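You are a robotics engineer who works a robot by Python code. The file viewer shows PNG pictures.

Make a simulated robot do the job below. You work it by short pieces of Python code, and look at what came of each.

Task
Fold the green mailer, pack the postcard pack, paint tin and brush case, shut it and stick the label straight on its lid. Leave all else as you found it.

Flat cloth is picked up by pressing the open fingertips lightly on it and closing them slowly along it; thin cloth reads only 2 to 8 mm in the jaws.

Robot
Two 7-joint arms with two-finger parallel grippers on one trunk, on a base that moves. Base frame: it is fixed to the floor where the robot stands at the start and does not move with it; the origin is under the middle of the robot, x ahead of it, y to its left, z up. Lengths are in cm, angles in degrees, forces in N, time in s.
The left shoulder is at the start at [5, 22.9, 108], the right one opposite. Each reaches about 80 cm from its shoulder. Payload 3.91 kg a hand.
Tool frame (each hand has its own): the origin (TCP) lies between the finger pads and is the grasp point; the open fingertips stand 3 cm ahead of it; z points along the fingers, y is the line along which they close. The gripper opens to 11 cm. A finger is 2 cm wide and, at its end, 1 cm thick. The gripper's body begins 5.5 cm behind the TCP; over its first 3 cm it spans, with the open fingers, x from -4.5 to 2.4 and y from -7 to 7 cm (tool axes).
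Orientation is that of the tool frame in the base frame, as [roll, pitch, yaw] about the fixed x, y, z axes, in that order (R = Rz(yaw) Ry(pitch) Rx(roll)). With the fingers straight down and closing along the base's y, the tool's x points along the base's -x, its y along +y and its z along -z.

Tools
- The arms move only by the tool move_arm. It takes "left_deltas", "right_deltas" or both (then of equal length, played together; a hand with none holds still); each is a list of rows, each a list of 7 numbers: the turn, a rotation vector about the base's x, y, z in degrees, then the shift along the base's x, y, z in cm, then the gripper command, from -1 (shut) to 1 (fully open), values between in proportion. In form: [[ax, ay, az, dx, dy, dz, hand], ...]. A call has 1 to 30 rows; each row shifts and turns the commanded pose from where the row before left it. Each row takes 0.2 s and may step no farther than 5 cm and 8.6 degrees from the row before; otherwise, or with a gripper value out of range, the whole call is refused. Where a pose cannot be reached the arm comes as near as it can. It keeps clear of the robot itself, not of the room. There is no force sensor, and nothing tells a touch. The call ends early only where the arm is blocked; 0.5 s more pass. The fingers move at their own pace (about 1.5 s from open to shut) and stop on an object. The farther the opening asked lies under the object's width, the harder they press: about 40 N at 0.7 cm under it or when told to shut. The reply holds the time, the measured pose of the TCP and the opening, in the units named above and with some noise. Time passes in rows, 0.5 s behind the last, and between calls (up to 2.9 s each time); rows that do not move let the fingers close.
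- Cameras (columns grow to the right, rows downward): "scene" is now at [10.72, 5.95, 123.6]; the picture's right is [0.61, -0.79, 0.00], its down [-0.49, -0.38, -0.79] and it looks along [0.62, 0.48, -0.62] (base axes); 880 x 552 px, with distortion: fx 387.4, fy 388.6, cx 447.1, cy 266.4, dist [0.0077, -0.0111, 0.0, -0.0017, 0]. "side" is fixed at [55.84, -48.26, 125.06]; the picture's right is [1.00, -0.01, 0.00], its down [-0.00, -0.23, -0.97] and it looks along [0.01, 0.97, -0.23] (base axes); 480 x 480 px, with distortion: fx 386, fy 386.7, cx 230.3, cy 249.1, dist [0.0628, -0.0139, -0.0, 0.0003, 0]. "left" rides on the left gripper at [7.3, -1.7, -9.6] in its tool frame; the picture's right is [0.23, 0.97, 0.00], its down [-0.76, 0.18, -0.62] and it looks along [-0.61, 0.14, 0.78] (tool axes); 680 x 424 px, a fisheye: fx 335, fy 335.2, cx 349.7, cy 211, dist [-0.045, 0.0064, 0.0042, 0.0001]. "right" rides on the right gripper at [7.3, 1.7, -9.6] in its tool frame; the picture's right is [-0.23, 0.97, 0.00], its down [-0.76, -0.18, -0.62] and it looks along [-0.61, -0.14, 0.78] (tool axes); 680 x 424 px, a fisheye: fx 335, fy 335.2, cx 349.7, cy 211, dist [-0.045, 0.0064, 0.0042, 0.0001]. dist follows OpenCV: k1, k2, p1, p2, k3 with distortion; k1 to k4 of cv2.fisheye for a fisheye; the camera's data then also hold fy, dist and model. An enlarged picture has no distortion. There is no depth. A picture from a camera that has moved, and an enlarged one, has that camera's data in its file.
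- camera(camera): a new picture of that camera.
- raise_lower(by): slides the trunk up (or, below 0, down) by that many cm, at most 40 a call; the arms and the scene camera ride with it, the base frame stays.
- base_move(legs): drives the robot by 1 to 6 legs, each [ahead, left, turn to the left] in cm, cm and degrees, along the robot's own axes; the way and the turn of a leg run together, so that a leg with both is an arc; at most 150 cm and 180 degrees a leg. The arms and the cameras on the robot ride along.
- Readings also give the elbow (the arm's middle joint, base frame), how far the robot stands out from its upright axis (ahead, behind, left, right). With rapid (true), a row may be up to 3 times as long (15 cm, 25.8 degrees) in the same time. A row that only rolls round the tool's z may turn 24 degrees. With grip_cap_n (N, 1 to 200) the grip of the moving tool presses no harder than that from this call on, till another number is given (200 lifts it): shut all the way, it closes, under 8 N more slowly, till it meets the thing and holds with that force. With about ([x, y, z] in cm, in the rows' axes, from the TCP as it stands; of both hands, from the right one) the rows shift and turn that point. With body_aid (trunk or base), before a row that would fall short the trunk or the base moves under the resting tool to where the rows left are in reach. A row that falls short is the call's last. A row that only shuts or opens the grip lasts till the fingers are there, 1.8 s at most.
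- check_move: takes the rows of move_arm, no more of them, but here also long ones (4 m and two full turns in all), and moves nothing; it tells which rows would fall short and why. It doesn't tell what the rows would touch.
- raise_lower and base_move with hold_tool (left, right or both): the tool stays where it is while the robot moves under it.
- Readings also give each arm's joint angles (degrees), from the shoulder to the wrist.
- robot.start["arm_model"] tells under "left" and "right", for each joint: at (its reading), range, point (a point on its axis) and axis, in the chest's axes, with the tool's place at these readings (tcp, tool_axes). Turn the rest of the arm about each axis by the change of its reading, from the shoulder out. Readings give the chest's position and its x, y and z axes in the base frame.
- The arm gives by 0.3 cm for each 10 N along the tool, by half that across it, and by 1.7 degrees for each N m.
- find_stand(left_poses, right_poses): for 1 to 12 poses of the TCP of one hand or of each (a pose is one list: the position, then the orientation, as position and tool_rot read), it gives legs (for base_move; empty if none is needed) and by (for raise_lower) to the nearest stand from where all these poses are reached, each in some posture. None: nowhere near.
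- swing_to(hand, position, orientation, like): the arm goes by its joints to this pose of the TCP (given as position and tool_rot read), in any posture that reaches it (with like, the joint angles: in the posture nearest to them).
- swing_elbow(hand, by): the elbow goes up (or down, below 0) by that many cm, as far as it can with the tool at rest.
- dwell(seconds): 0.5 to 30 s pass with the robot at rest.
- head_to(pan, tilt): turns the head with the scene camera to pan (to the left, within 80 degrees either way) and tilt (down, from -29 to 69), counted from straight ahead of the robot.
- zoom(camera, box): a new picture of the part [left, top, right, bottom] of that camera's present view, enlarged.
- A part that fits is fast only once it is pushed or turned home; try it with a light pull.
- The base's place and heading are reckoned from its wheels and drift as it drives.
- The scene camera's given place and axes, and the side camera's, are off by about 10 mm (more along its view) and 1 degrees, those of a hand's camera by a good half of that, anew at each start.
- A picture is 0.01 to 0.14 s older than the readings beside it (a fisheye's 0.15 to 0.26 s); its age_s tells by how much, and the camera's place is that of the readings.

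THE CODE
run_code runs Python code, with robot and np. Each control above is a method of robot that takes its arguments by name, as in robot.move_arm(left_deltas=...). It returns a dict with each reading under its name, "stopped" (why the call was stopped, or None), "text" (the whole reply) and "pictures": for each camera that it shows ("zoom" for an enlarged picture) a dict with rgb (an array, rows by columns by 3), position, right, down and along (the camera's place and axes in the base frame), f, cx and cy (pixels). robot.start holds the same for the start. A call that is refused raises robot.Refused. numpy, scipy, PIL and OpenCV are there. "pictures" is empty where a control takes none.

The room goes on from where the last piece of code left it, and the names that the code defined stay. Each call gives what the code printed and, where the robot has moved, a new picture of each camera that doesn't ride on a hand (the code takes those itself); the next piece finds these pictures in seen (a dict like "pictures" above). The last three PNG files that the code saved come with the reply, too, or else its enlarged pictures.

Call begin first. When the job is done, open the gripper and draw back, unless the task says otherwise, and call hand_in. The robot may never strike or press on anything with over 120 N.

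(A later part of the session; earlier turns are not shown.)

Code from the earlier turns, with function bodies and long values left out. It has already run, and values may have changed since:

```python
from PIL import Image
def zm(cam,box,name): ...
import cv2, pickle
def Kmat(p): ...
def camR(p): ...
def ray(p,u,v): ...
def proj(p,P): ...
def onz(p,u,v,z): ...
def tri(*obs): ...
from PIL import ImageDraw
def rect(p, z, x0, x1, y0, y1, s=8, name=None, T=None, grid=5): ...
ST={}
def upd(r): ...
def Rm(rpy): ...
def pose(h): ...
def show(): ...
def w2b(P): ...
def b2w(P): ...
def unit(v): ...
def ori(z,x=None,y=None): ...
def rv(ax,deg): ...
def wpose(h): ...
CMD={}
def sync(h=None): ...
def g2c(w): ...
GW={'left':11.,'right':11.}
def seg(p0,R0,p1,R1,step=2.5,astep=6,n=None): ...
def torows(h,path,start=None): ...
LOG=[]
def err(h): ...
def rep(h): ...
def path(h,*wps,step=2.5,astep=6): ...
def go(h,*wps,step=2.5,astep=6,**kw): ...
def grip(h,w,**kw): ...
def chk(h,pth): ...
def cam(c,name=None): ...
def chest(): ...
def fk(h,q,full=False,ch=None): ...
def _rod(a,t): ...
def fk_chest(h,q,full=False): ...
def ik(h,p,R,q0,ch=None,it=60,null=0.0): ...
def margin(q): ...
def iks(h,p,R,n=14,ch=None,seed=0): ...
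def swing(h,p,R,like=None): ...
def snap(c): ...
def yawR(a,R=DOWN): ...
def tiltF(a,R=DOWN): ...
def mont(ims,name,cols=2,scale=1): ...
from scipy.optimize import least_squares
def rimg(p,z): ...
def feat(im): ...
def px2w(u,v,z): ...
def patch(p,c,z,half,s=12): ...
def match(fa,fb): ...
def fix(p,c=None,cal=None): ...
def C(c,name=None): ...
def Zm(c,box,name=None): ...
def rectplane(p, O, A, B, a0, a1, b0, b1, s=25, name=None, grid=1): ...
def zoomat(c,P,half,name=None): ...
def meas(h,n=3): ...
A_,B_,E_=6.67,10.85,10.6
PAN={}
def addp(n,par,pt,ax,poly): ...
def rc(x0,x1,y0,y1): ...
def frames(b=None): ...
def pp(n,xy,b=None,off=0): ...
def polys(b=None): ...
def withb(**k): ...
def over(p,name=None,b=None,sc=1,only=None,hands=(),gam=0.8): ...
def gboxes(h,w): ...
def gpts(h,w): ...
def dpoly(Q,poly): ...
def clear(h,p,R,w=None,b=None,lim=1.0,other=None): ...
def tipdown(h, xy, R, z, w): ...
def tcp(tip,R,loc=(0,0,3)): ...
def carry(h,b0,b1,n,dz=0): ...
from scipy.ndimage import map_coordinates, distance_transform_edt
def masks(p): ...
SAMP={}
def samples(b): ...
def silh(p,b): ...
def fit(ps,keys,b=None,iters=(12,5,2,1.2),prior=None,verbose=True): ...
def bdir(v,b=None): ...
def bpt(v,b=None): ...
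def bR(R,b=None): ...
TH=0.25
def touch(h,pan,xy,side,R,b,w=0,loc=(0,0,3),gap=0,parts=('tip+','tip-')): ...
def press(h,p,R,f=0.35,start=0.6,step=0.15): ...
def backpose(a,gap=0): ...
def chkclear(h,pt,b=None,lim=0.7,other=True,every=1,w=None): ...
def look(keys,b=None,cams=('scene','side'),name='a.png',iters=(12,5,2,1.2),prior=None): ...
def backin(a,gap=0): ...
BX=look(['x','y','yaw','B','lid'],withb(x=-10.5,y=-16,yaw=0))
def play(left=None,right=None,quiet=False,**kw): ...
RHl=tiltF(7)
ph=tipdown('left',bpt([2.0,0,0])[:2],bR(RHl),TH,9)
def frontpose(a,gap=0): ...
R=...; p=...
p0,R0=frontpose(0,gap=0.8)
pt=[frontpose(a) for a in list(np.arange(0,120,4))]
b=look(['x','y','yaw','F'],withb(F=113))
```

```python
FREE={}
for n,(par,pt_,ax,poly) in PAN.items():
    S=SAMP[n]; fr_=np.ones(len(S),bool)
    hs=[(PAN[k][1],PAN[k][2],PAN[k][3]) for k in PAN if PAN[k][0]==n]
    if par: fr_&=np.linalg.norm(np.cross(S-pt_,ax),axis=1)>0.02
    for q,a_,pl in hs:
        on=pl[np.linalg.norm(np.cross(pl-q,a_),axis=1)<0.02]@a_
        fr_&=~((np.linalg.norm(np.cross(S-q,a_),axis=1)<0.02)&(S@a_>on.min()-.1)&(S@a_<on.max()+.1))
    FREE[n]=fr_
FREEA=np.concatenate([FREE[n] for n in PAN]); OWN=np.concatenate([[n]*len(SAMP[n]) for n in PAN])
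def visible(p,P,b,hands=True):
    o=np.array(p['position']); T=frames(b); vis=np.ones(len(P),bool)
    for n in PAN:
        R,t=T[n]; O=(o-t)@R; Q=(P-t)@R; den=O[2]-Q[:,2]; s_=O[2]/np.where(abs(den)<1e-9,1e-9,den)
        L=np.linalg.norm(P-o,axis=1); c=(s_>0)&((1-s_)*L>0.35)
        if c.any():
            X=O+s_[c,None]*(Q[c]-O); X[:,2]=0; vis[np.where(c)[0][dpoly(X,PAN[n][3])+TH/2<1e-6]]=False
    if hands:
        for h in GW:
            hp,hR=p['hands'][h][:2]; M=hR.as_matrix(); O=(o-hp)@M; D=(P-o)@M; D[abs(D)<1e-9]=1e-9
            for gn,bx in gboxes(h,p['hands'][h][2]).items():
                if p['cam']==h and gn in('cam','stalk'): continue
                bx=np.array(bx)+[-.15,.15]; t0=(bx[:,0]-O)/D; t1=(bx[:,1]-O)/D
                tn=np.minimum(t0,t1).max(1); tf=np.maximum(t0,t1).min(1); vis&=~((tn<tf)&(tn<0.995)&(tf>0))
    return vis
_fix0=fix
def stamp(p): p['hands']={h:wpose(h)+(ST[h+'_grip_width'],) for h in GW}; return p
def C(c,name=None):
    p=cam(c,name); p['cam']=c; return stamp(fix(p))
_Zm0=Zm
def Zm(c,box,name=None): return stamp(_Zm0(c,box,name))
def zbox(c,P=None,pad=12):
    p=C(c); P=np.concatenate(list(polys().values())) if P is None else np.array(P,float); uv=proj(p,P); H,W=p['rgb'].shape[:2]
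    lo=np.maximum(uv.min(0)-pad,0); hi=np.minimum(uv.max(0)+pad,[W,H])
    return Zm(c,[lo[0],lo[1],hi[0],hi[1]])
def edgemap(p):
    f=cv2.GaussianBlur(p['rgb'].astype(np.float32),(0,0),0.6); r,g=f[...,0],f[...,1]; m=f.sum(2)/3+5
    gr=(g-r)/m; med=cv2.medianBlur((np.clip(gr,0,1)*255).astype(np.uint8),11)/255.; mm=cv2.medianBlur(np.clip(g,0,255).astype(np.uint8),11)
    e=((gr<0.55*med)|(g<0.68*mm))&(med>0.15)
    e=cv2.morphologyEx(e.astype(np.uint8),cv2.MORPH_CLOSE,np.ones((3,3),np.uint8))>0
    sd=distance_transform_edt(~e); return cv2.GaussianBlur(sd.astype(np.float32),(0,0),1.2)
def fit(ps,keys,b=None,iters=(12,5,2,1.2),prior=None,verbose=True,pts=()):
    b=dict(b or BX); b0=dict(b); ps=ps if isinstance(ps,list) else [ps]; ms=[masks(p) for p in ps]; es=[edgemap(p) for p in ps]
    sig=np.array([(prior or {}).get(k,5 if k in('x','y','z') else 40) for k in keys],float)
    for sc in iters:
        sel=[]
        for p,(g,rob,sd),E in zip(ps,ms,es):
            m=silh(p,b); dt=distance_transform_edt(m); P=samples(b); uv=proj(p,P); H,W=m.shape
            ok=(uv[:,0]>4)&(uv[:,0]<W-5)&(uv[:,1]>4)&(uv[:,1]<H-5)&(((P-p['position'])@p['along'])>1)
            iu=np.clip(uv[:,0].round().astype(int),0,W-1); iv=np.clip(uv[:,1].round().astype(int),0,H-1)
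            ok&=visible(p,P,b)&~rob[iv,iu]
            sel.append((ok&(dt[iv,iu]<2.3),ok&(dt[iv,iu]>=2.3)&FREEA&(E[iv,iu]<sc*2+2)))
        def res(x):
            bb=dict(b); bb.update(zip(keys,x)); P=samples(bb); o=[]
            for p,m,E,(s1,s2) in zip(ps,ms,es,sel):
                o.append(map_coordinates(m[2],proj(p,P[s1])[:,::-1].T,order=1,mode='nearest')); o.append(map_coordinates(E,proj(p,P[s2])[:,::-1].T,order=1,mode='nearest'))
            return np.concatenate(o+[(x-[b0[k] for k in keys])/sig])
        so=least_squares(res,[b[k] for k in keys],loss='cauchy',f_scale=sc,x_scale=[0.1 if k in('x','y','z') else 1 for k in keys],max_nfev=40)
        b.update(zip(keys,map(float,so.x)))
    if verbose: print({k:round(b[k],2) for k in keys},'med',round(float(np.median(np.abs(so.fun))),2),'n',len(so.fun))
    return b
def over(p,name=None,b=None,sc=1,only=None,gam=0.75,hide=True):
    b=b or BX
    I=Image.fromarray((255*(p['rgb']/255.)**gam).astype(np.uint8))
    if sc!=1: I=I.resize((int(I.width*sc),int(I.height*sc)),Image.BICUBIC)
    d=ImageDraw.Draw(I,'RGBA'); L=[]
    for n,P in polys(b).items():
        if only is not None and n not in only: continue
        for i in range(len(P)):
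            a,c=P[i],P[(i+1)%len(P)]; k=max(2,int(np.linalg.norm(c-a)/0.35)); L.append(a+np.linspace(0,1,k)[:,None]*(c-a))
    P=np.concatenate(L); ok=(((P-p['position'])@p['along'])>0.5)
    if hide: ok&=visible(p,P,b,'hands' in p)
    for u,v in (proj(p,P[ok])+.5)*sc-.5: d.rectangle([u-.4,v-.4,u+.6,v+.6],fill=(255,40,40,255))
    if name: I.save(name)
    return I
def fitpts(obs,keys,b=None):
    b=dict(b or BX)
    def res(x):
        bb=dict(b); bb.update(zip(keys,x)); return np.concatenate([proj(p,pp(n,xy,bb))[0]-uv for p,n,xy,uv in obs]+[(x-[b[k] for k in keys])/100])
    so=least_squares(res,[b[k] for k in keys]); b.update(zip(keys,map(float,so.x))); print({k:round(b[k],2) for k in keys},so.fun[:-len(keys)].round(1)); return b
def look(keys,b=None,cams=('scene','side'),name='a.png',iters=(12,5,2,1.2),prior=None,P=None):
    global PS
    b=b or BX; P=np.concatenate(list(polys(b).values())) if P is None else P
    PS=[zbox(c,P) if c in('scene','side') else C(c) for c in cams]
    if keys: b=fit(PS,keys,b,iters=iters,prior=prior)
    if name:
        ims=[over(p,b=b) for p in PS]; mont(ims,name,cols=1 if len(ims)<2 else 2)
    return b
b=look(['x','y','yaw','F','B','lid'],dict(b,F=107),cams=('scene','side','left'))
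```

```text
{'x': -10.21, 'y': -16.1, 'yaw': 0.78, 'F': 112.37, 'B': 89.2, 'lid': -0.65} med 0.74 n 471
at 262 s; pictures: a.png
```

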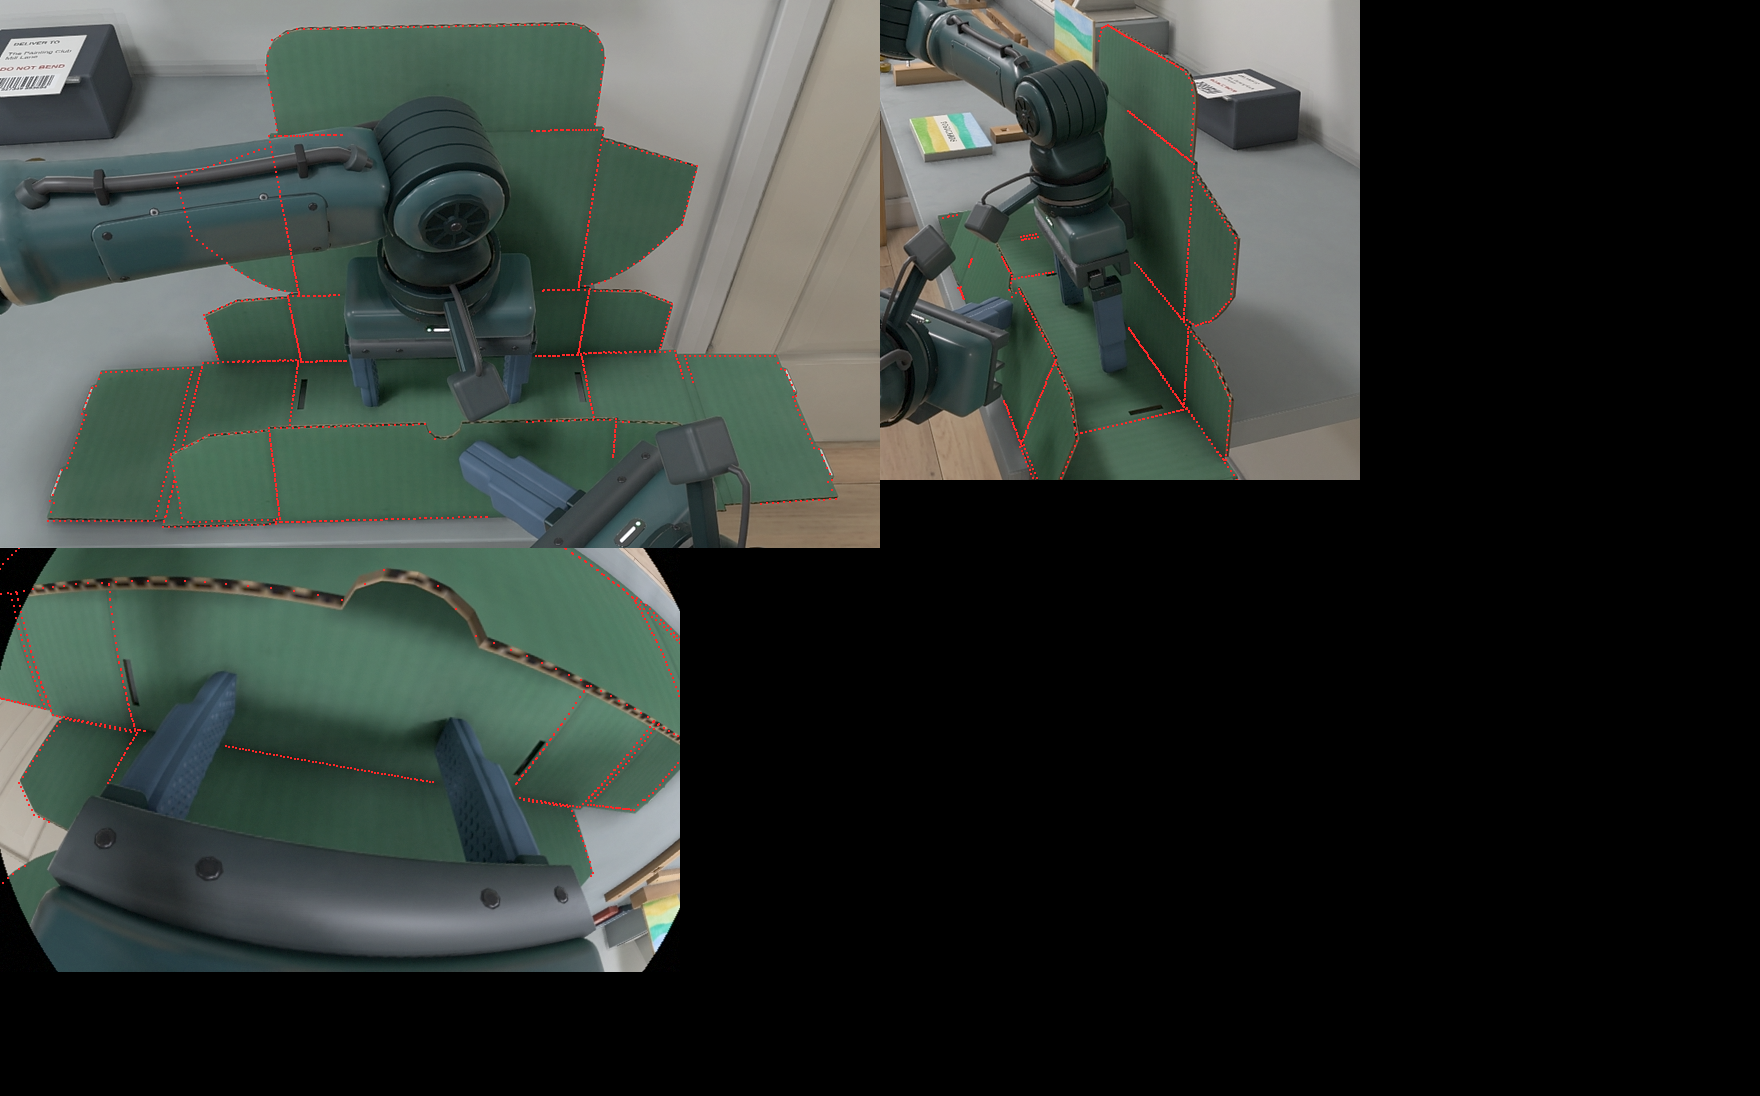

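```python
BX=b
play(right=[frontpose(a) for a in np.arange(117,133.1,2)])
b=look(['x','y','yaw','F'],withb(F=130),cams=('scene','side','left'),name=None)
BX=b
play(right=[frontpose(a) for a in np.arange(130,73,-4)])
b=look(['x','y','yaw','F','B','lid'],withb(F=94),cams=('scene','side','left'))
```

```text
right p [-16.4  -19.93   5.74] err [-0.34  0.07 -0.01] rot err [0.16 0.24 0.52] w 0.02 q [8.8, 41.7, -49.6, 132.2, 1.8, -34.8, -146.7]
{'x': -10.01, 'y': -16.14, 'yaw': 2.25, 'F': 124.56} med 0.99 n 482
right p [-21.36 -20.44   5.39] err [-0.06  0.05 -0.01] rot err [-0.27 -0.01  0.01] w 0.02 q [-12.0, 40.0, -41.1, 133.2, -16.0, -16.4, -144.1]
{'x': -9.8, 'y': -16.19, 'yaw': 3.07, 'F': 85.09, 'B': 90.3, 'lid': -0.77} med 0.45 n 575
at 268 s; pictures: scene, side, a.png
```

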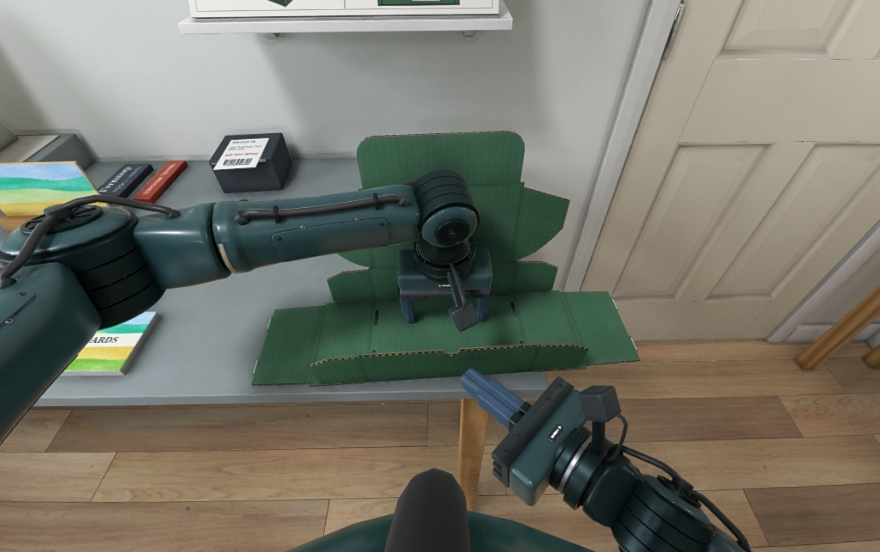

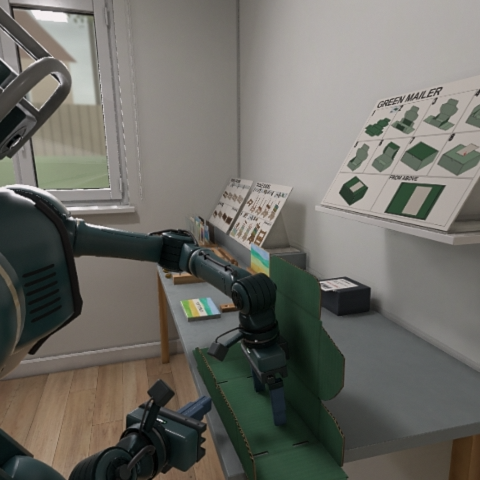

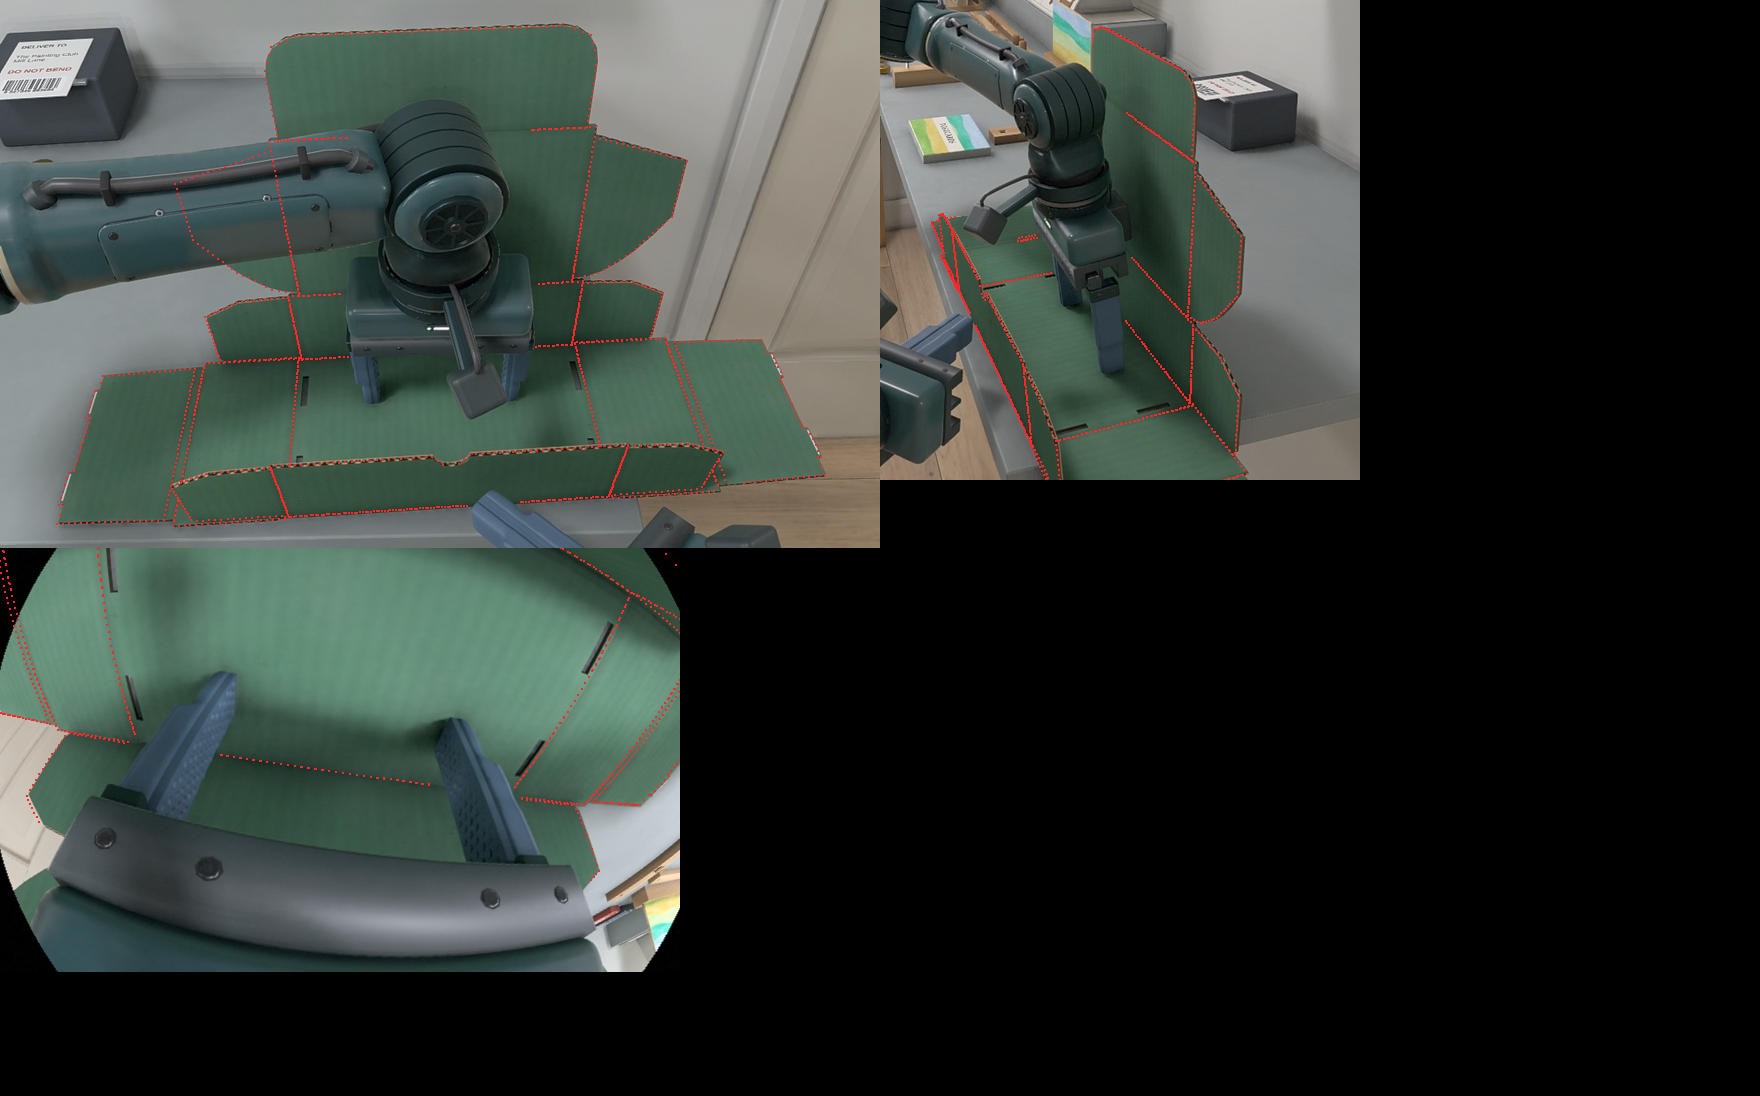

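```python
BX=b
print(clear('left',*wpose('left'),9,withb(F=138),lim=2))
play(right=[frontpose(a) for a in list(np.arange(80,125,4))+list(np.arange(126,139.1,2))])
b=look(['x','y','yaw','F'],withb(F=133),cams=('scene','side','left'),name='b.png')
BX=b
```

```text
[('tip+', 'base', 0.09), ('tip+', 'table', 0.34), ('tip-', 'base', 0.09), ('tip-', 'table', 0.34), ('fin-', 'F', 1.91), ('box', 'lid', 0.4)]
right p [-15.36 -20.11   5.52] err [-0.24  0.18  0.02] rot err [-0.19  0.05 -0.01] w 0.02 q [13.0, 44.0, -51.9, 129.9, 4.3, -31.8, -145.8]
{'x': -9.73, 'y': -16.22, 'yaw': 3.57, 'F': 133.13} med 0.56 n 436
at 272 s; pictures: scene, side, b.png
```

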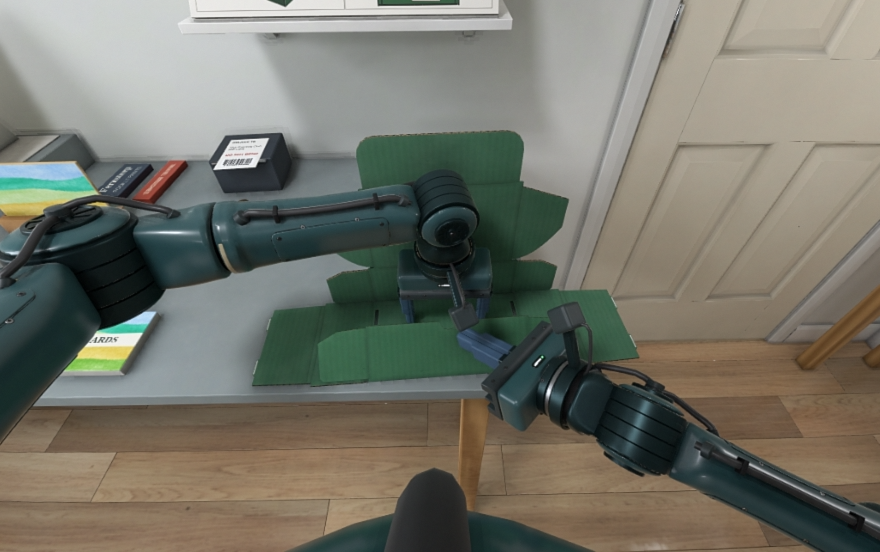

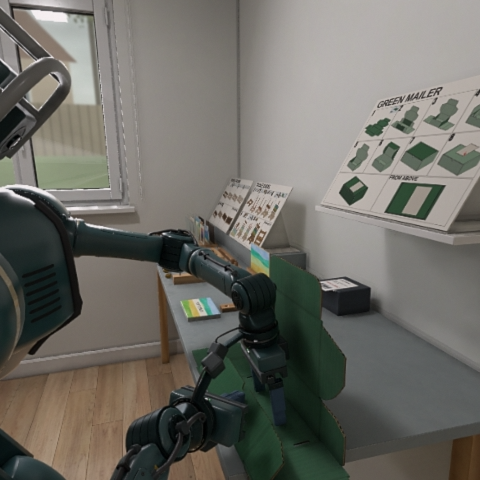

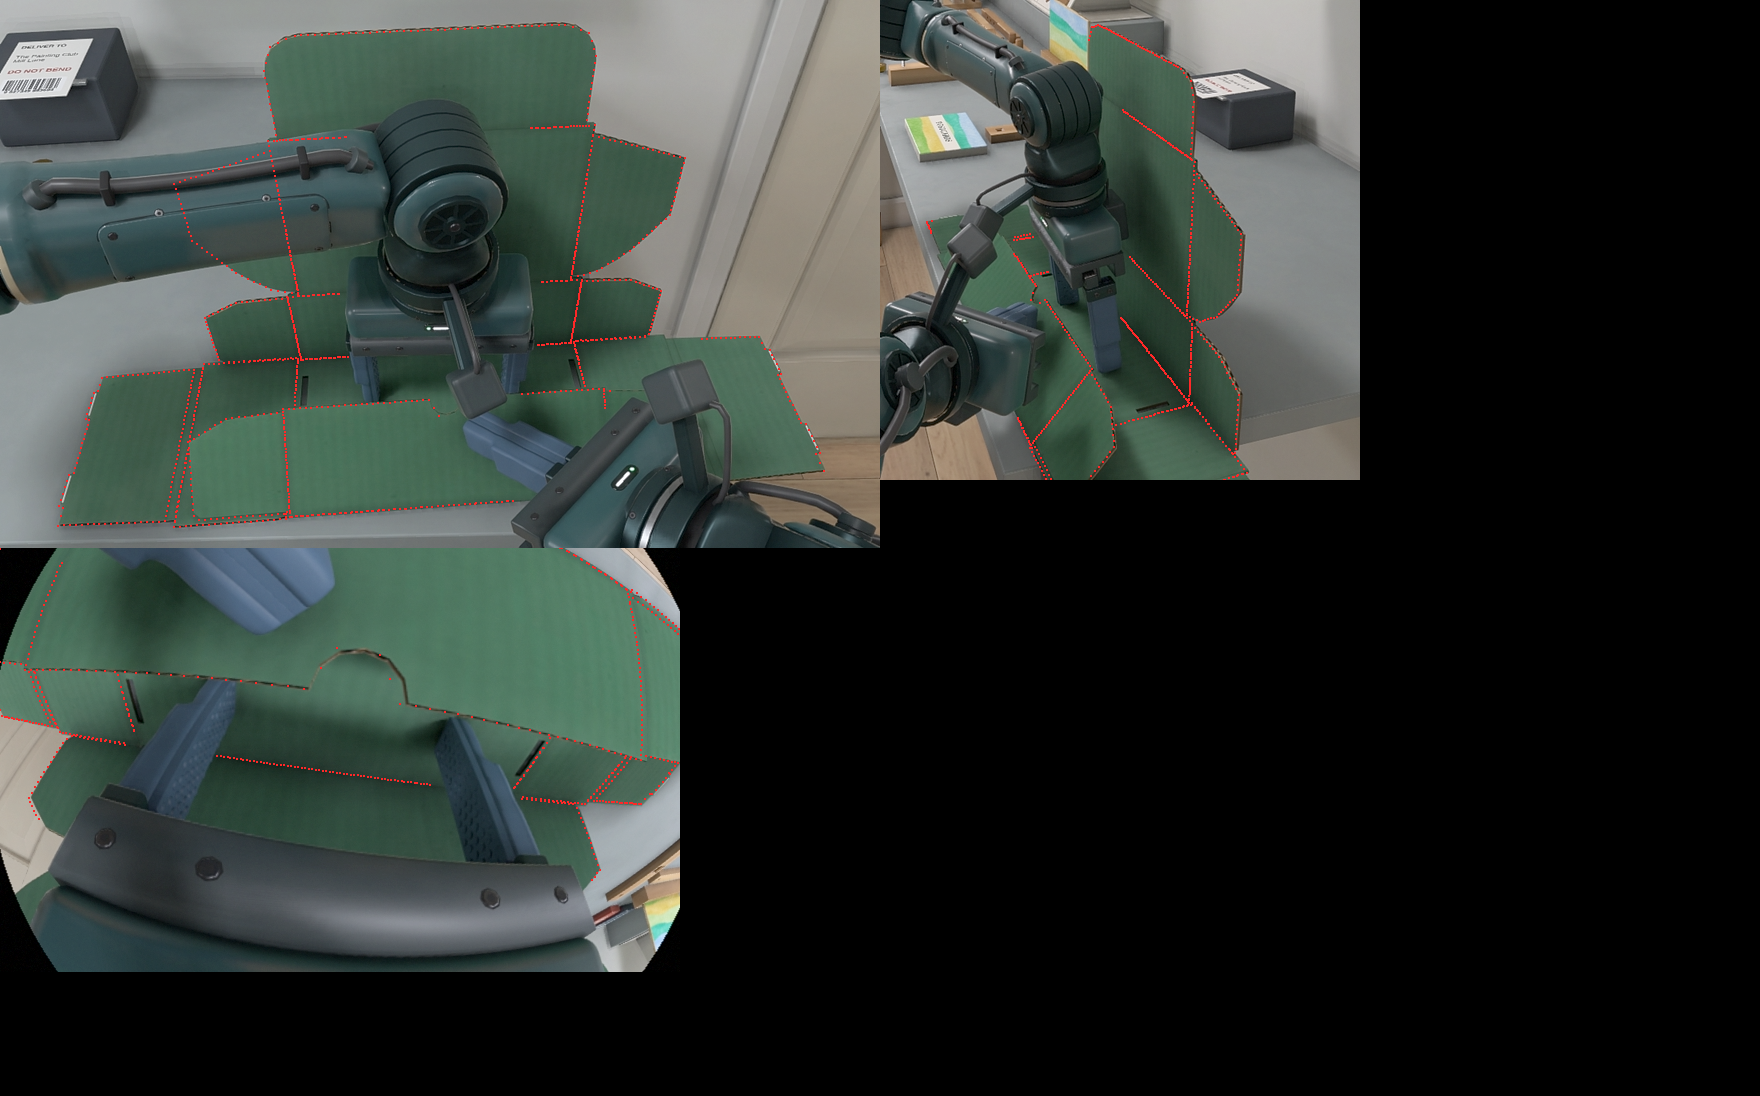

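```python
play(right=[frontpose(a) for a in np.arange(135,75,-4)])
BX=look(['x','y','yaw','F','B','lid'],withb(F=93),cams=('scene','side'))
```

```text
right p [-20.53 -20.68   5.65] err [-0.11  0.1  -0.02] rot err [-0.18  0.04  0.27] w 0.02 q [-7.9, 42.4, -42.5, 132.9, -11.5, -17.3, -144.6]
{'x': -9.69, 'y': -16.23, 'yaw': 3.64, 'F': 95.19, 'B': 90.34, 'lid': -0.68} med 0.38 n 468
at 275 s; pictures: scene, side, a.png
```

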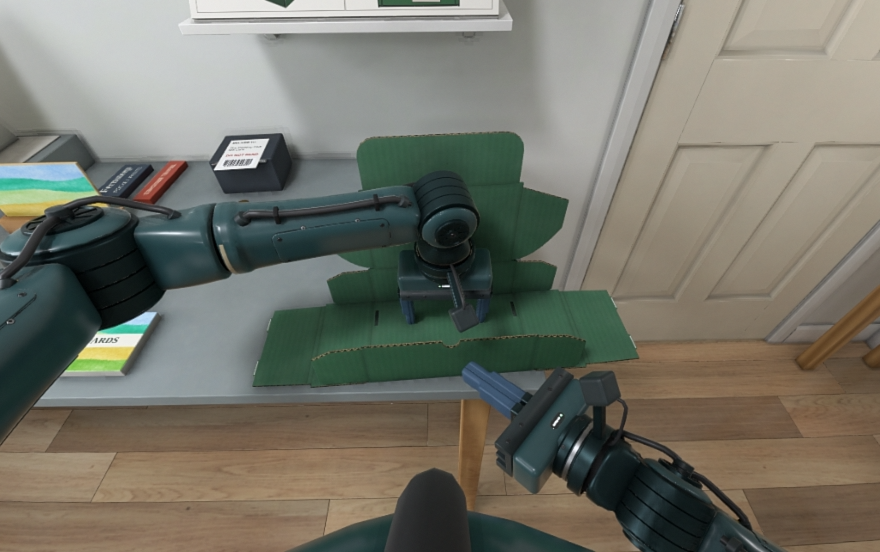

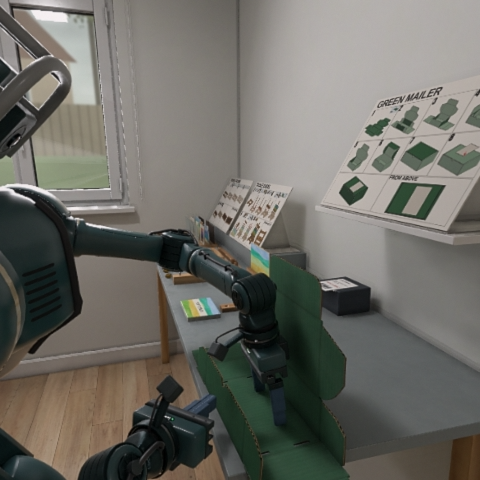

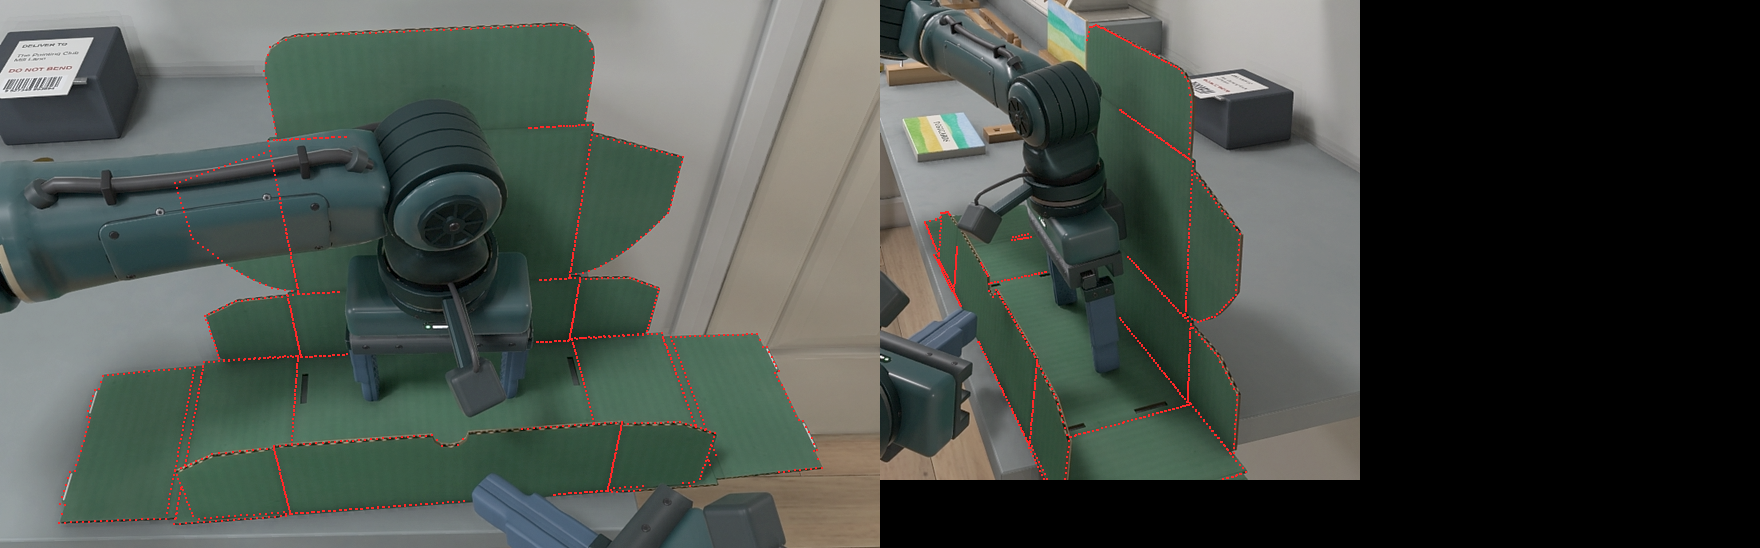

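```python
def azel(az,el): a,e=np.radians([az,el]); return np.array([np.cos(a)*np.cos(e),np.sin(a)*np.cos(e),np.sin(e)])
def earpose(h,w,e,gap=0,r=4.3,hh=3.2,b=None):
    sg=-1 if h=='right' else 1; n='e'+w+('R' if sg<0 else 'L'); sx=-1 if w=='F' else 1
    b=dict(b or BX); b[n]=e
    az=np.interp(e,[0,60,135],[55,70,95] if w=='F' else [106,92,72]); el=-28 if w=='F' else -22
    z=azel(az,el)*[1,-sg,1]; R=bR(ori(z,x=[0,0,1]))
    return touch(h,n,(sx*(A_+hh),sg*(E_+r)),-1,R,b,gap=gap),R
RHl=tiltF(7)
ph=tipdown('left',bpt([1.0,3.5,0])[:2],bR(RHl),TH,7)
for w in 'FB':
  for e in (0,30,60,90,110,135):
    b=withb(F=90,**{'e'+w+'R':e}); p,R=earpose('right',w,e,b=b)
    print(w,e,p,[c for c in clear('right',p,R,0,b,lim=0.9,other=('left',ph,bR(RHl),7)) if c[0][:3]!='tip' or c[1]!='e'+w+'R'],clear('left',ph,bR(RHl),7,b)[4:],round(iks('right',p,R,n=5)[0][0]))
```

```text
F 0 [-17.99 -33.86   4.73] [] [] 16
F 30 [-15.25 -33.82   4.73] [] [] 25
F 60 [-12.91 -32.36   4.73] [] [] 33
F 90 [-11.63 -30.35   4.73] [] [] 41
F 110 [-11.34 -29.03   4.73] [] [] 45
F 135 [-11.59 -27.36   4.73] [] [] 47
B 0 [  0.01 -33.22   4.46] [('fin-', 'eBR', 0.77)] [] 17
B 30 [ -2.67 -33.45   4.44] [] [] 30
B 60 [ -5.18 -32.3    4.43] [] [] 39
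B 90 [ -6.75 -30.04   4.42] [] [] 58
B 110 [ -7.07 -28.55   4.42] [] [] 52
B 135 [ -6.91 -26.92   4.43] [('body', 'eFR', 0.68)] [] 47
at 275 s; pictures: none, as the robot has not moved
```

```python
go('left',(CMD['left'][0]+[0,0,1.5],),(ph+[0,0,1],bR(RHl),7),step=1.2)
press('left',ph,bR(RHl),f=0.45)
BX=look(['x','y','yaw','F','B','lid'],name=None)
p0,R0=earpose('right','F',0,gap=1.0,hh=2.6)
pt=path('right',(CMD['right'][0]+[-2.5,-3,0],),(p0+[-3,0,0.5],R0),(p0,),step=2)
chkclear('right',pt)
play(right=pt)
pt=[earpose('right','F',e,hh=2.6,b=withb(F=np.interp(e,[0,40],[95,91]))) for e in np.arange(0,131,5)]
play(right=pt)
b=look(['x','y','yaw','F','eFR'],withb(eFR=125,F=91),cams=('scene','side','left'))
```

```text
left p [ -8.2  -12.47   4.5 ] err [0.1  0.16 0.15] rot err [-0.2   0.09 -0.26] w 6.99 q [76.0, 20.1, -87.2, 95.2, 69.9, -87.7, 78.8]
pressed at -0.45 give 0.52
left p [ -8.33 -12.61   3.42] err [-0.04  0.02  0.52] rot err [-0.11  0.09 -0.25] w 6.99 q [75.0, 19.6, -87.7, 94.2, 69.0, -86.9, 78.5]
{'x': -9.77, 'y': -16.2, 'yaw': 3.65, 'F': 95.16, 'B': 90.56, 'lid': -0.89} med 0.39 n 462
clear: {} | every row is in reach
right p [-18.86 -33.81   4.28] err [-0.12  0.06 -0.03] rot err [-0.34  0.21  0.35] w 0.02 q [68.3, 80.6, -109.5, 128.9, -40.5, 1.9, -81.8]
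right p [-11.55 -27.74   4.03] err [-0.04 -0.08 -0.03] rot err [-0.45 -0.39  0.2 ] w 0.02 q [68.5, 53.5, -94.5, 94.7, -35.8, 48.3, -93.0]
{'x': -9.45, 'y': -16.06, 'yaw': 5.01, 'F': 92.32, 'eFR': 132.39} med 0.52 n 539
at 291 s; pictures: scene, side, a.png
```

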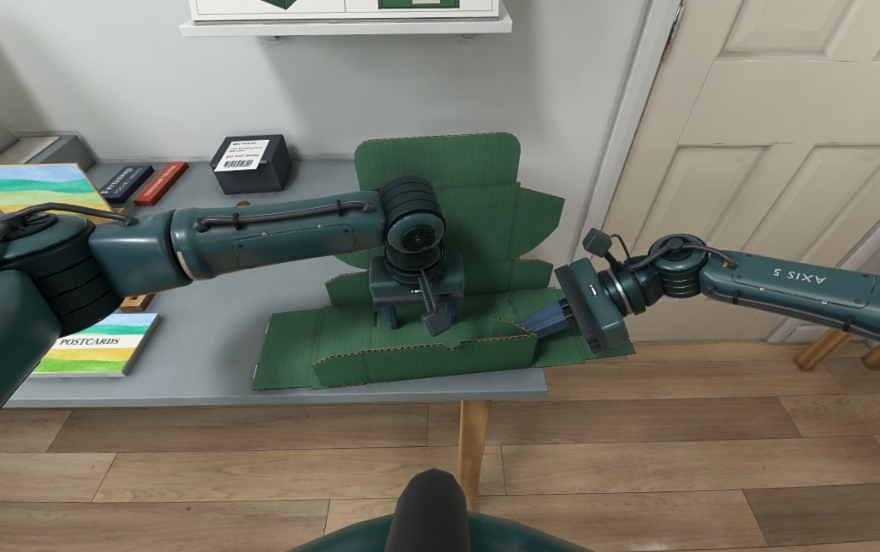

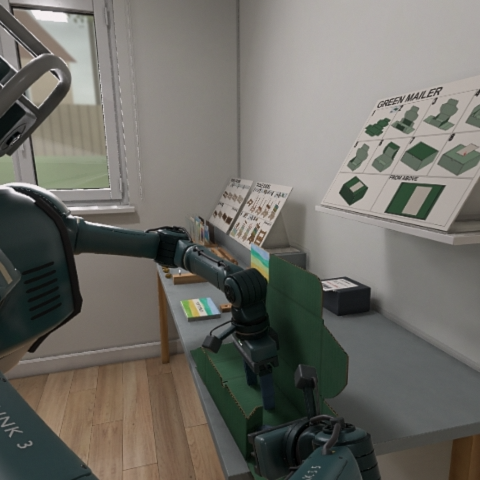

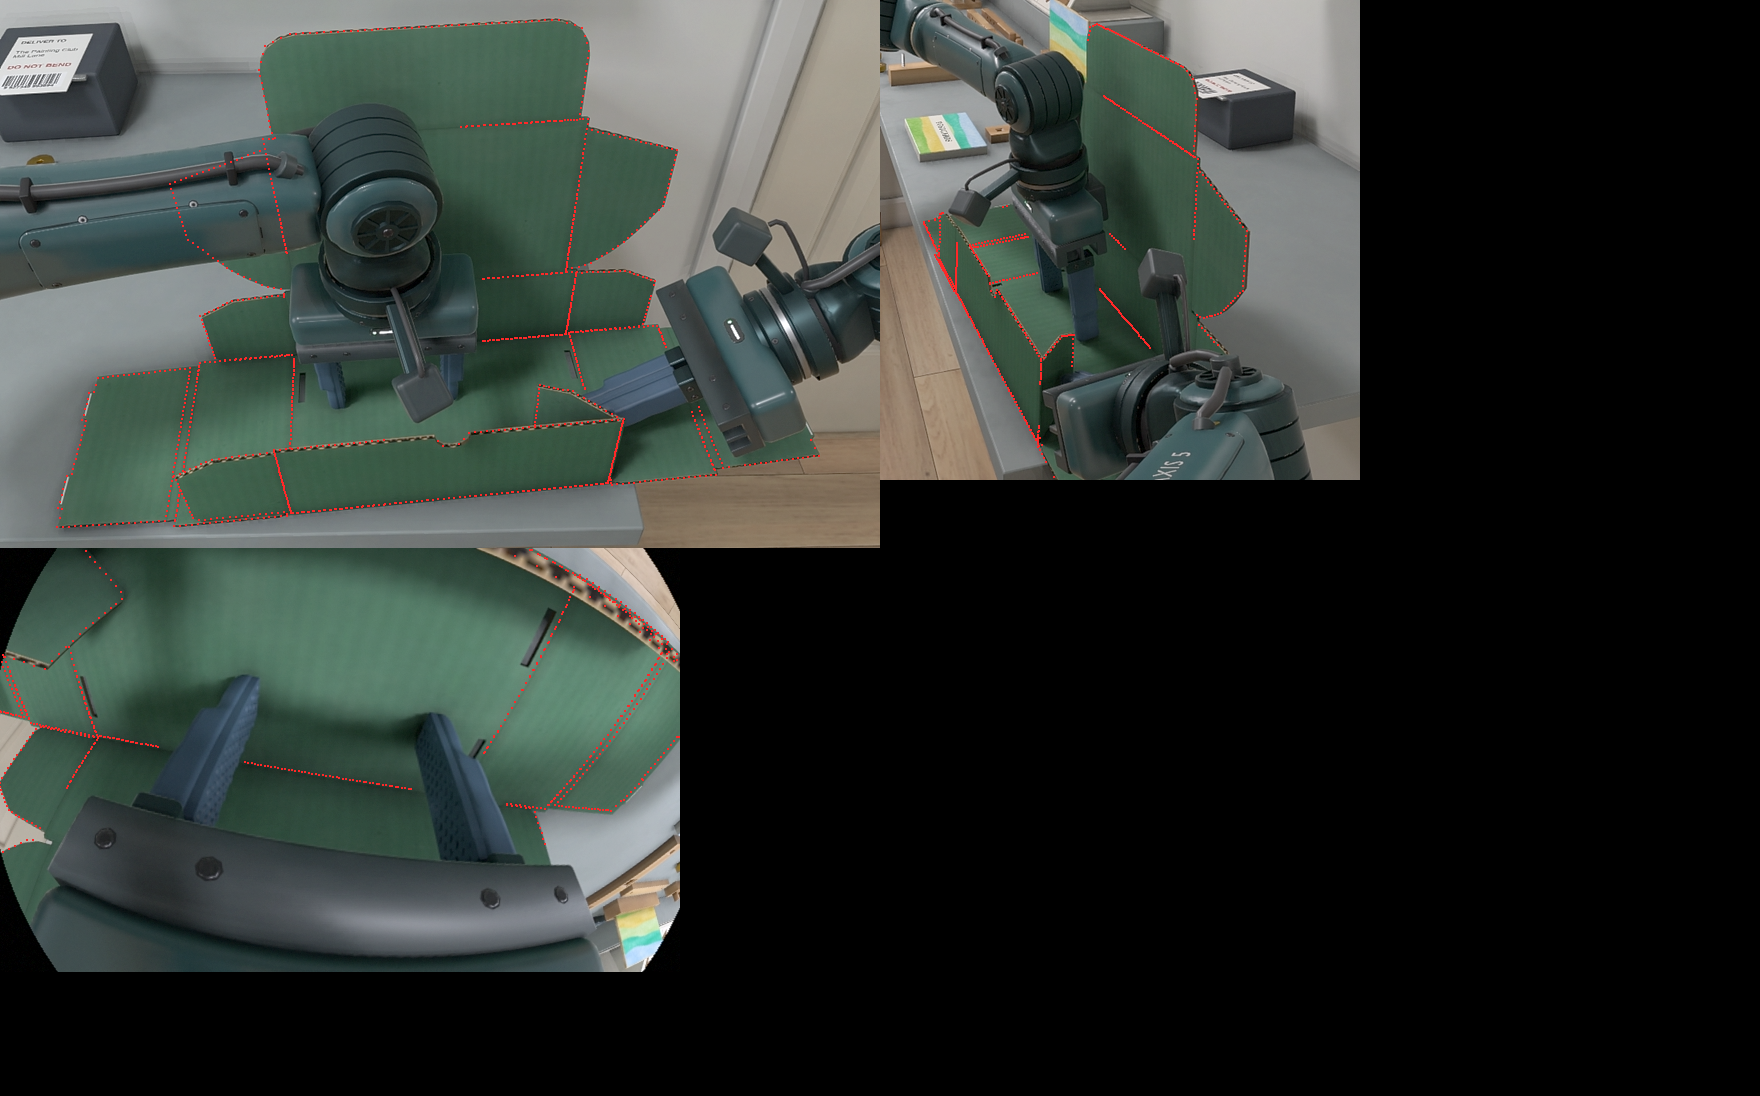

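```python
BX=b
play(right=[earpose('right','F',e,hh=2.6) for e in np.arange(125,64,-6)])
BX=look(['x','y','yaw','F','eFR','B','lid'],withb(eFR=93),cams=('scene','side','left'))
```

```text
right p [-11.85 -31.66   4.03] err [0.02 0.23 0.04] rot err [-0.27 -0.28  0.3 ] w 0.02 q [64.6, 65.8, -94.4, 107.0, -36.3, 28.9, -87.1]
{'x': -9.43, 'y': -16.07, 'yaw': 5.04, 'F': 90.62, 'eFR': 88.79, 'B': 90.67, 'lid': -0.64} med 0.51 n 542
at 293 s; pictures: scene, side, a.png
```

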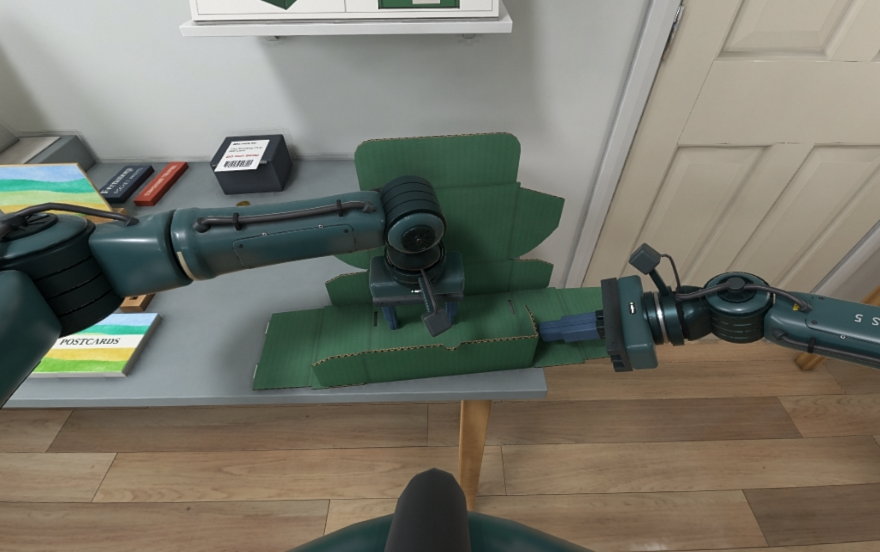

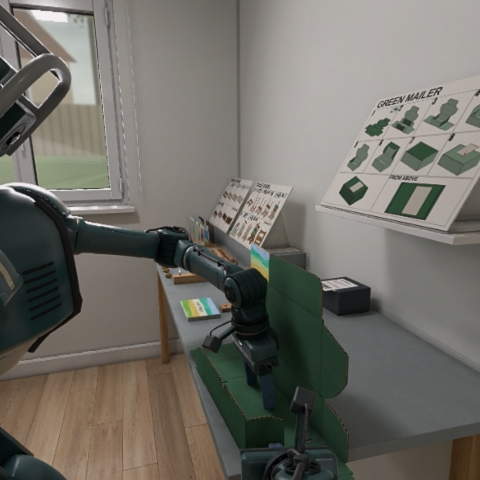

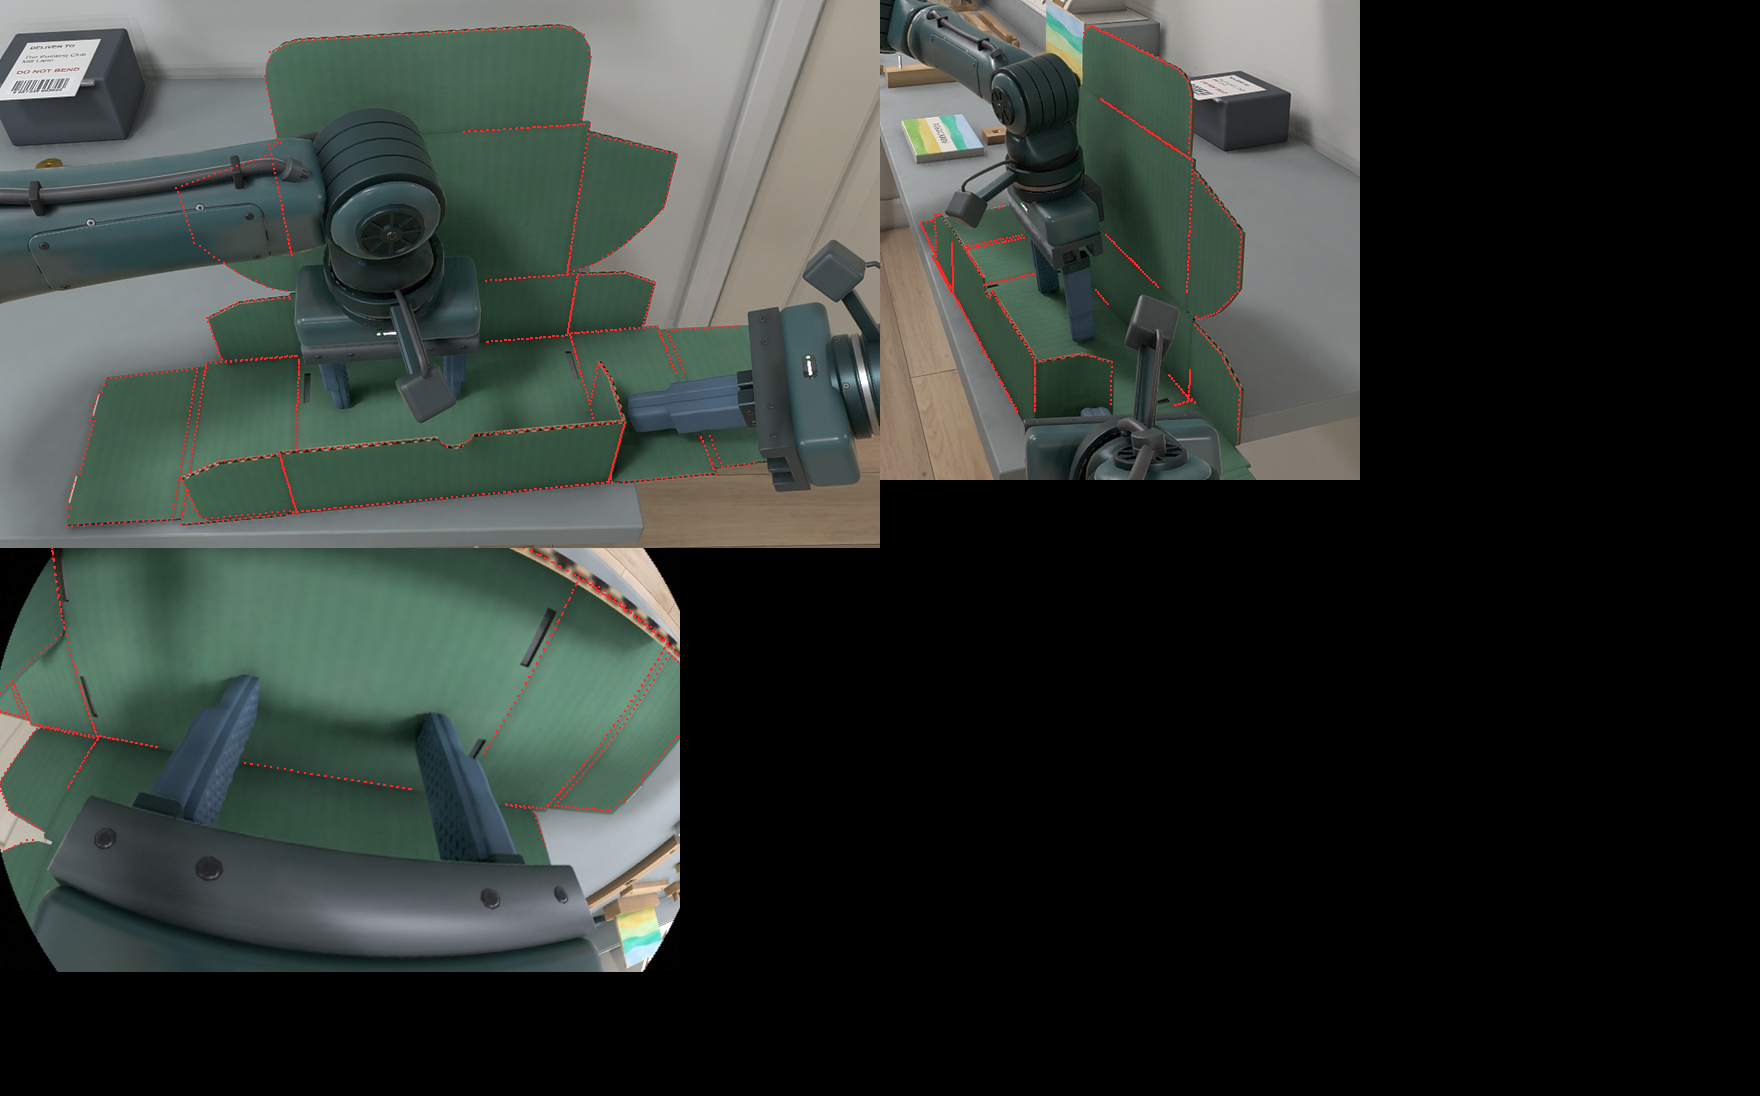

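```python
p0,R0=earpose('right','B',0,gap=0.8,hh=2.6)
pt=path('right',(CMD['right'][0]+[0,-7,1],),(p0+[0,-5.5,0.7],R0),(p0,),step=2)
chkclear('right',pt)
pt2=[earpose('right','B',e,hh=2.6) for e in np.arange(0,131,5)]
print(chk('right',pt+pt2[::3]))
```

```text
clear: {('tip-', 'eBR'): (0.64, 12)} | right hand would fall short: row 11 (row 11: the arm is stretched; short by 0.9 cm and 2.0 degrees; the last pose is in reach with the trunk moved by -5.0 cm; with body_aid the robot looks for a place from which the rows are in reach)
right hand would fall short: row 11 (row 11: the arm is stretched; short by 0.9 cm and 2.0 degrees; another posture of the arm reaches the last pose; with body_aid the robot looks for a place from which the rows are in reach)
at 293 s; pictures: scene, side
```

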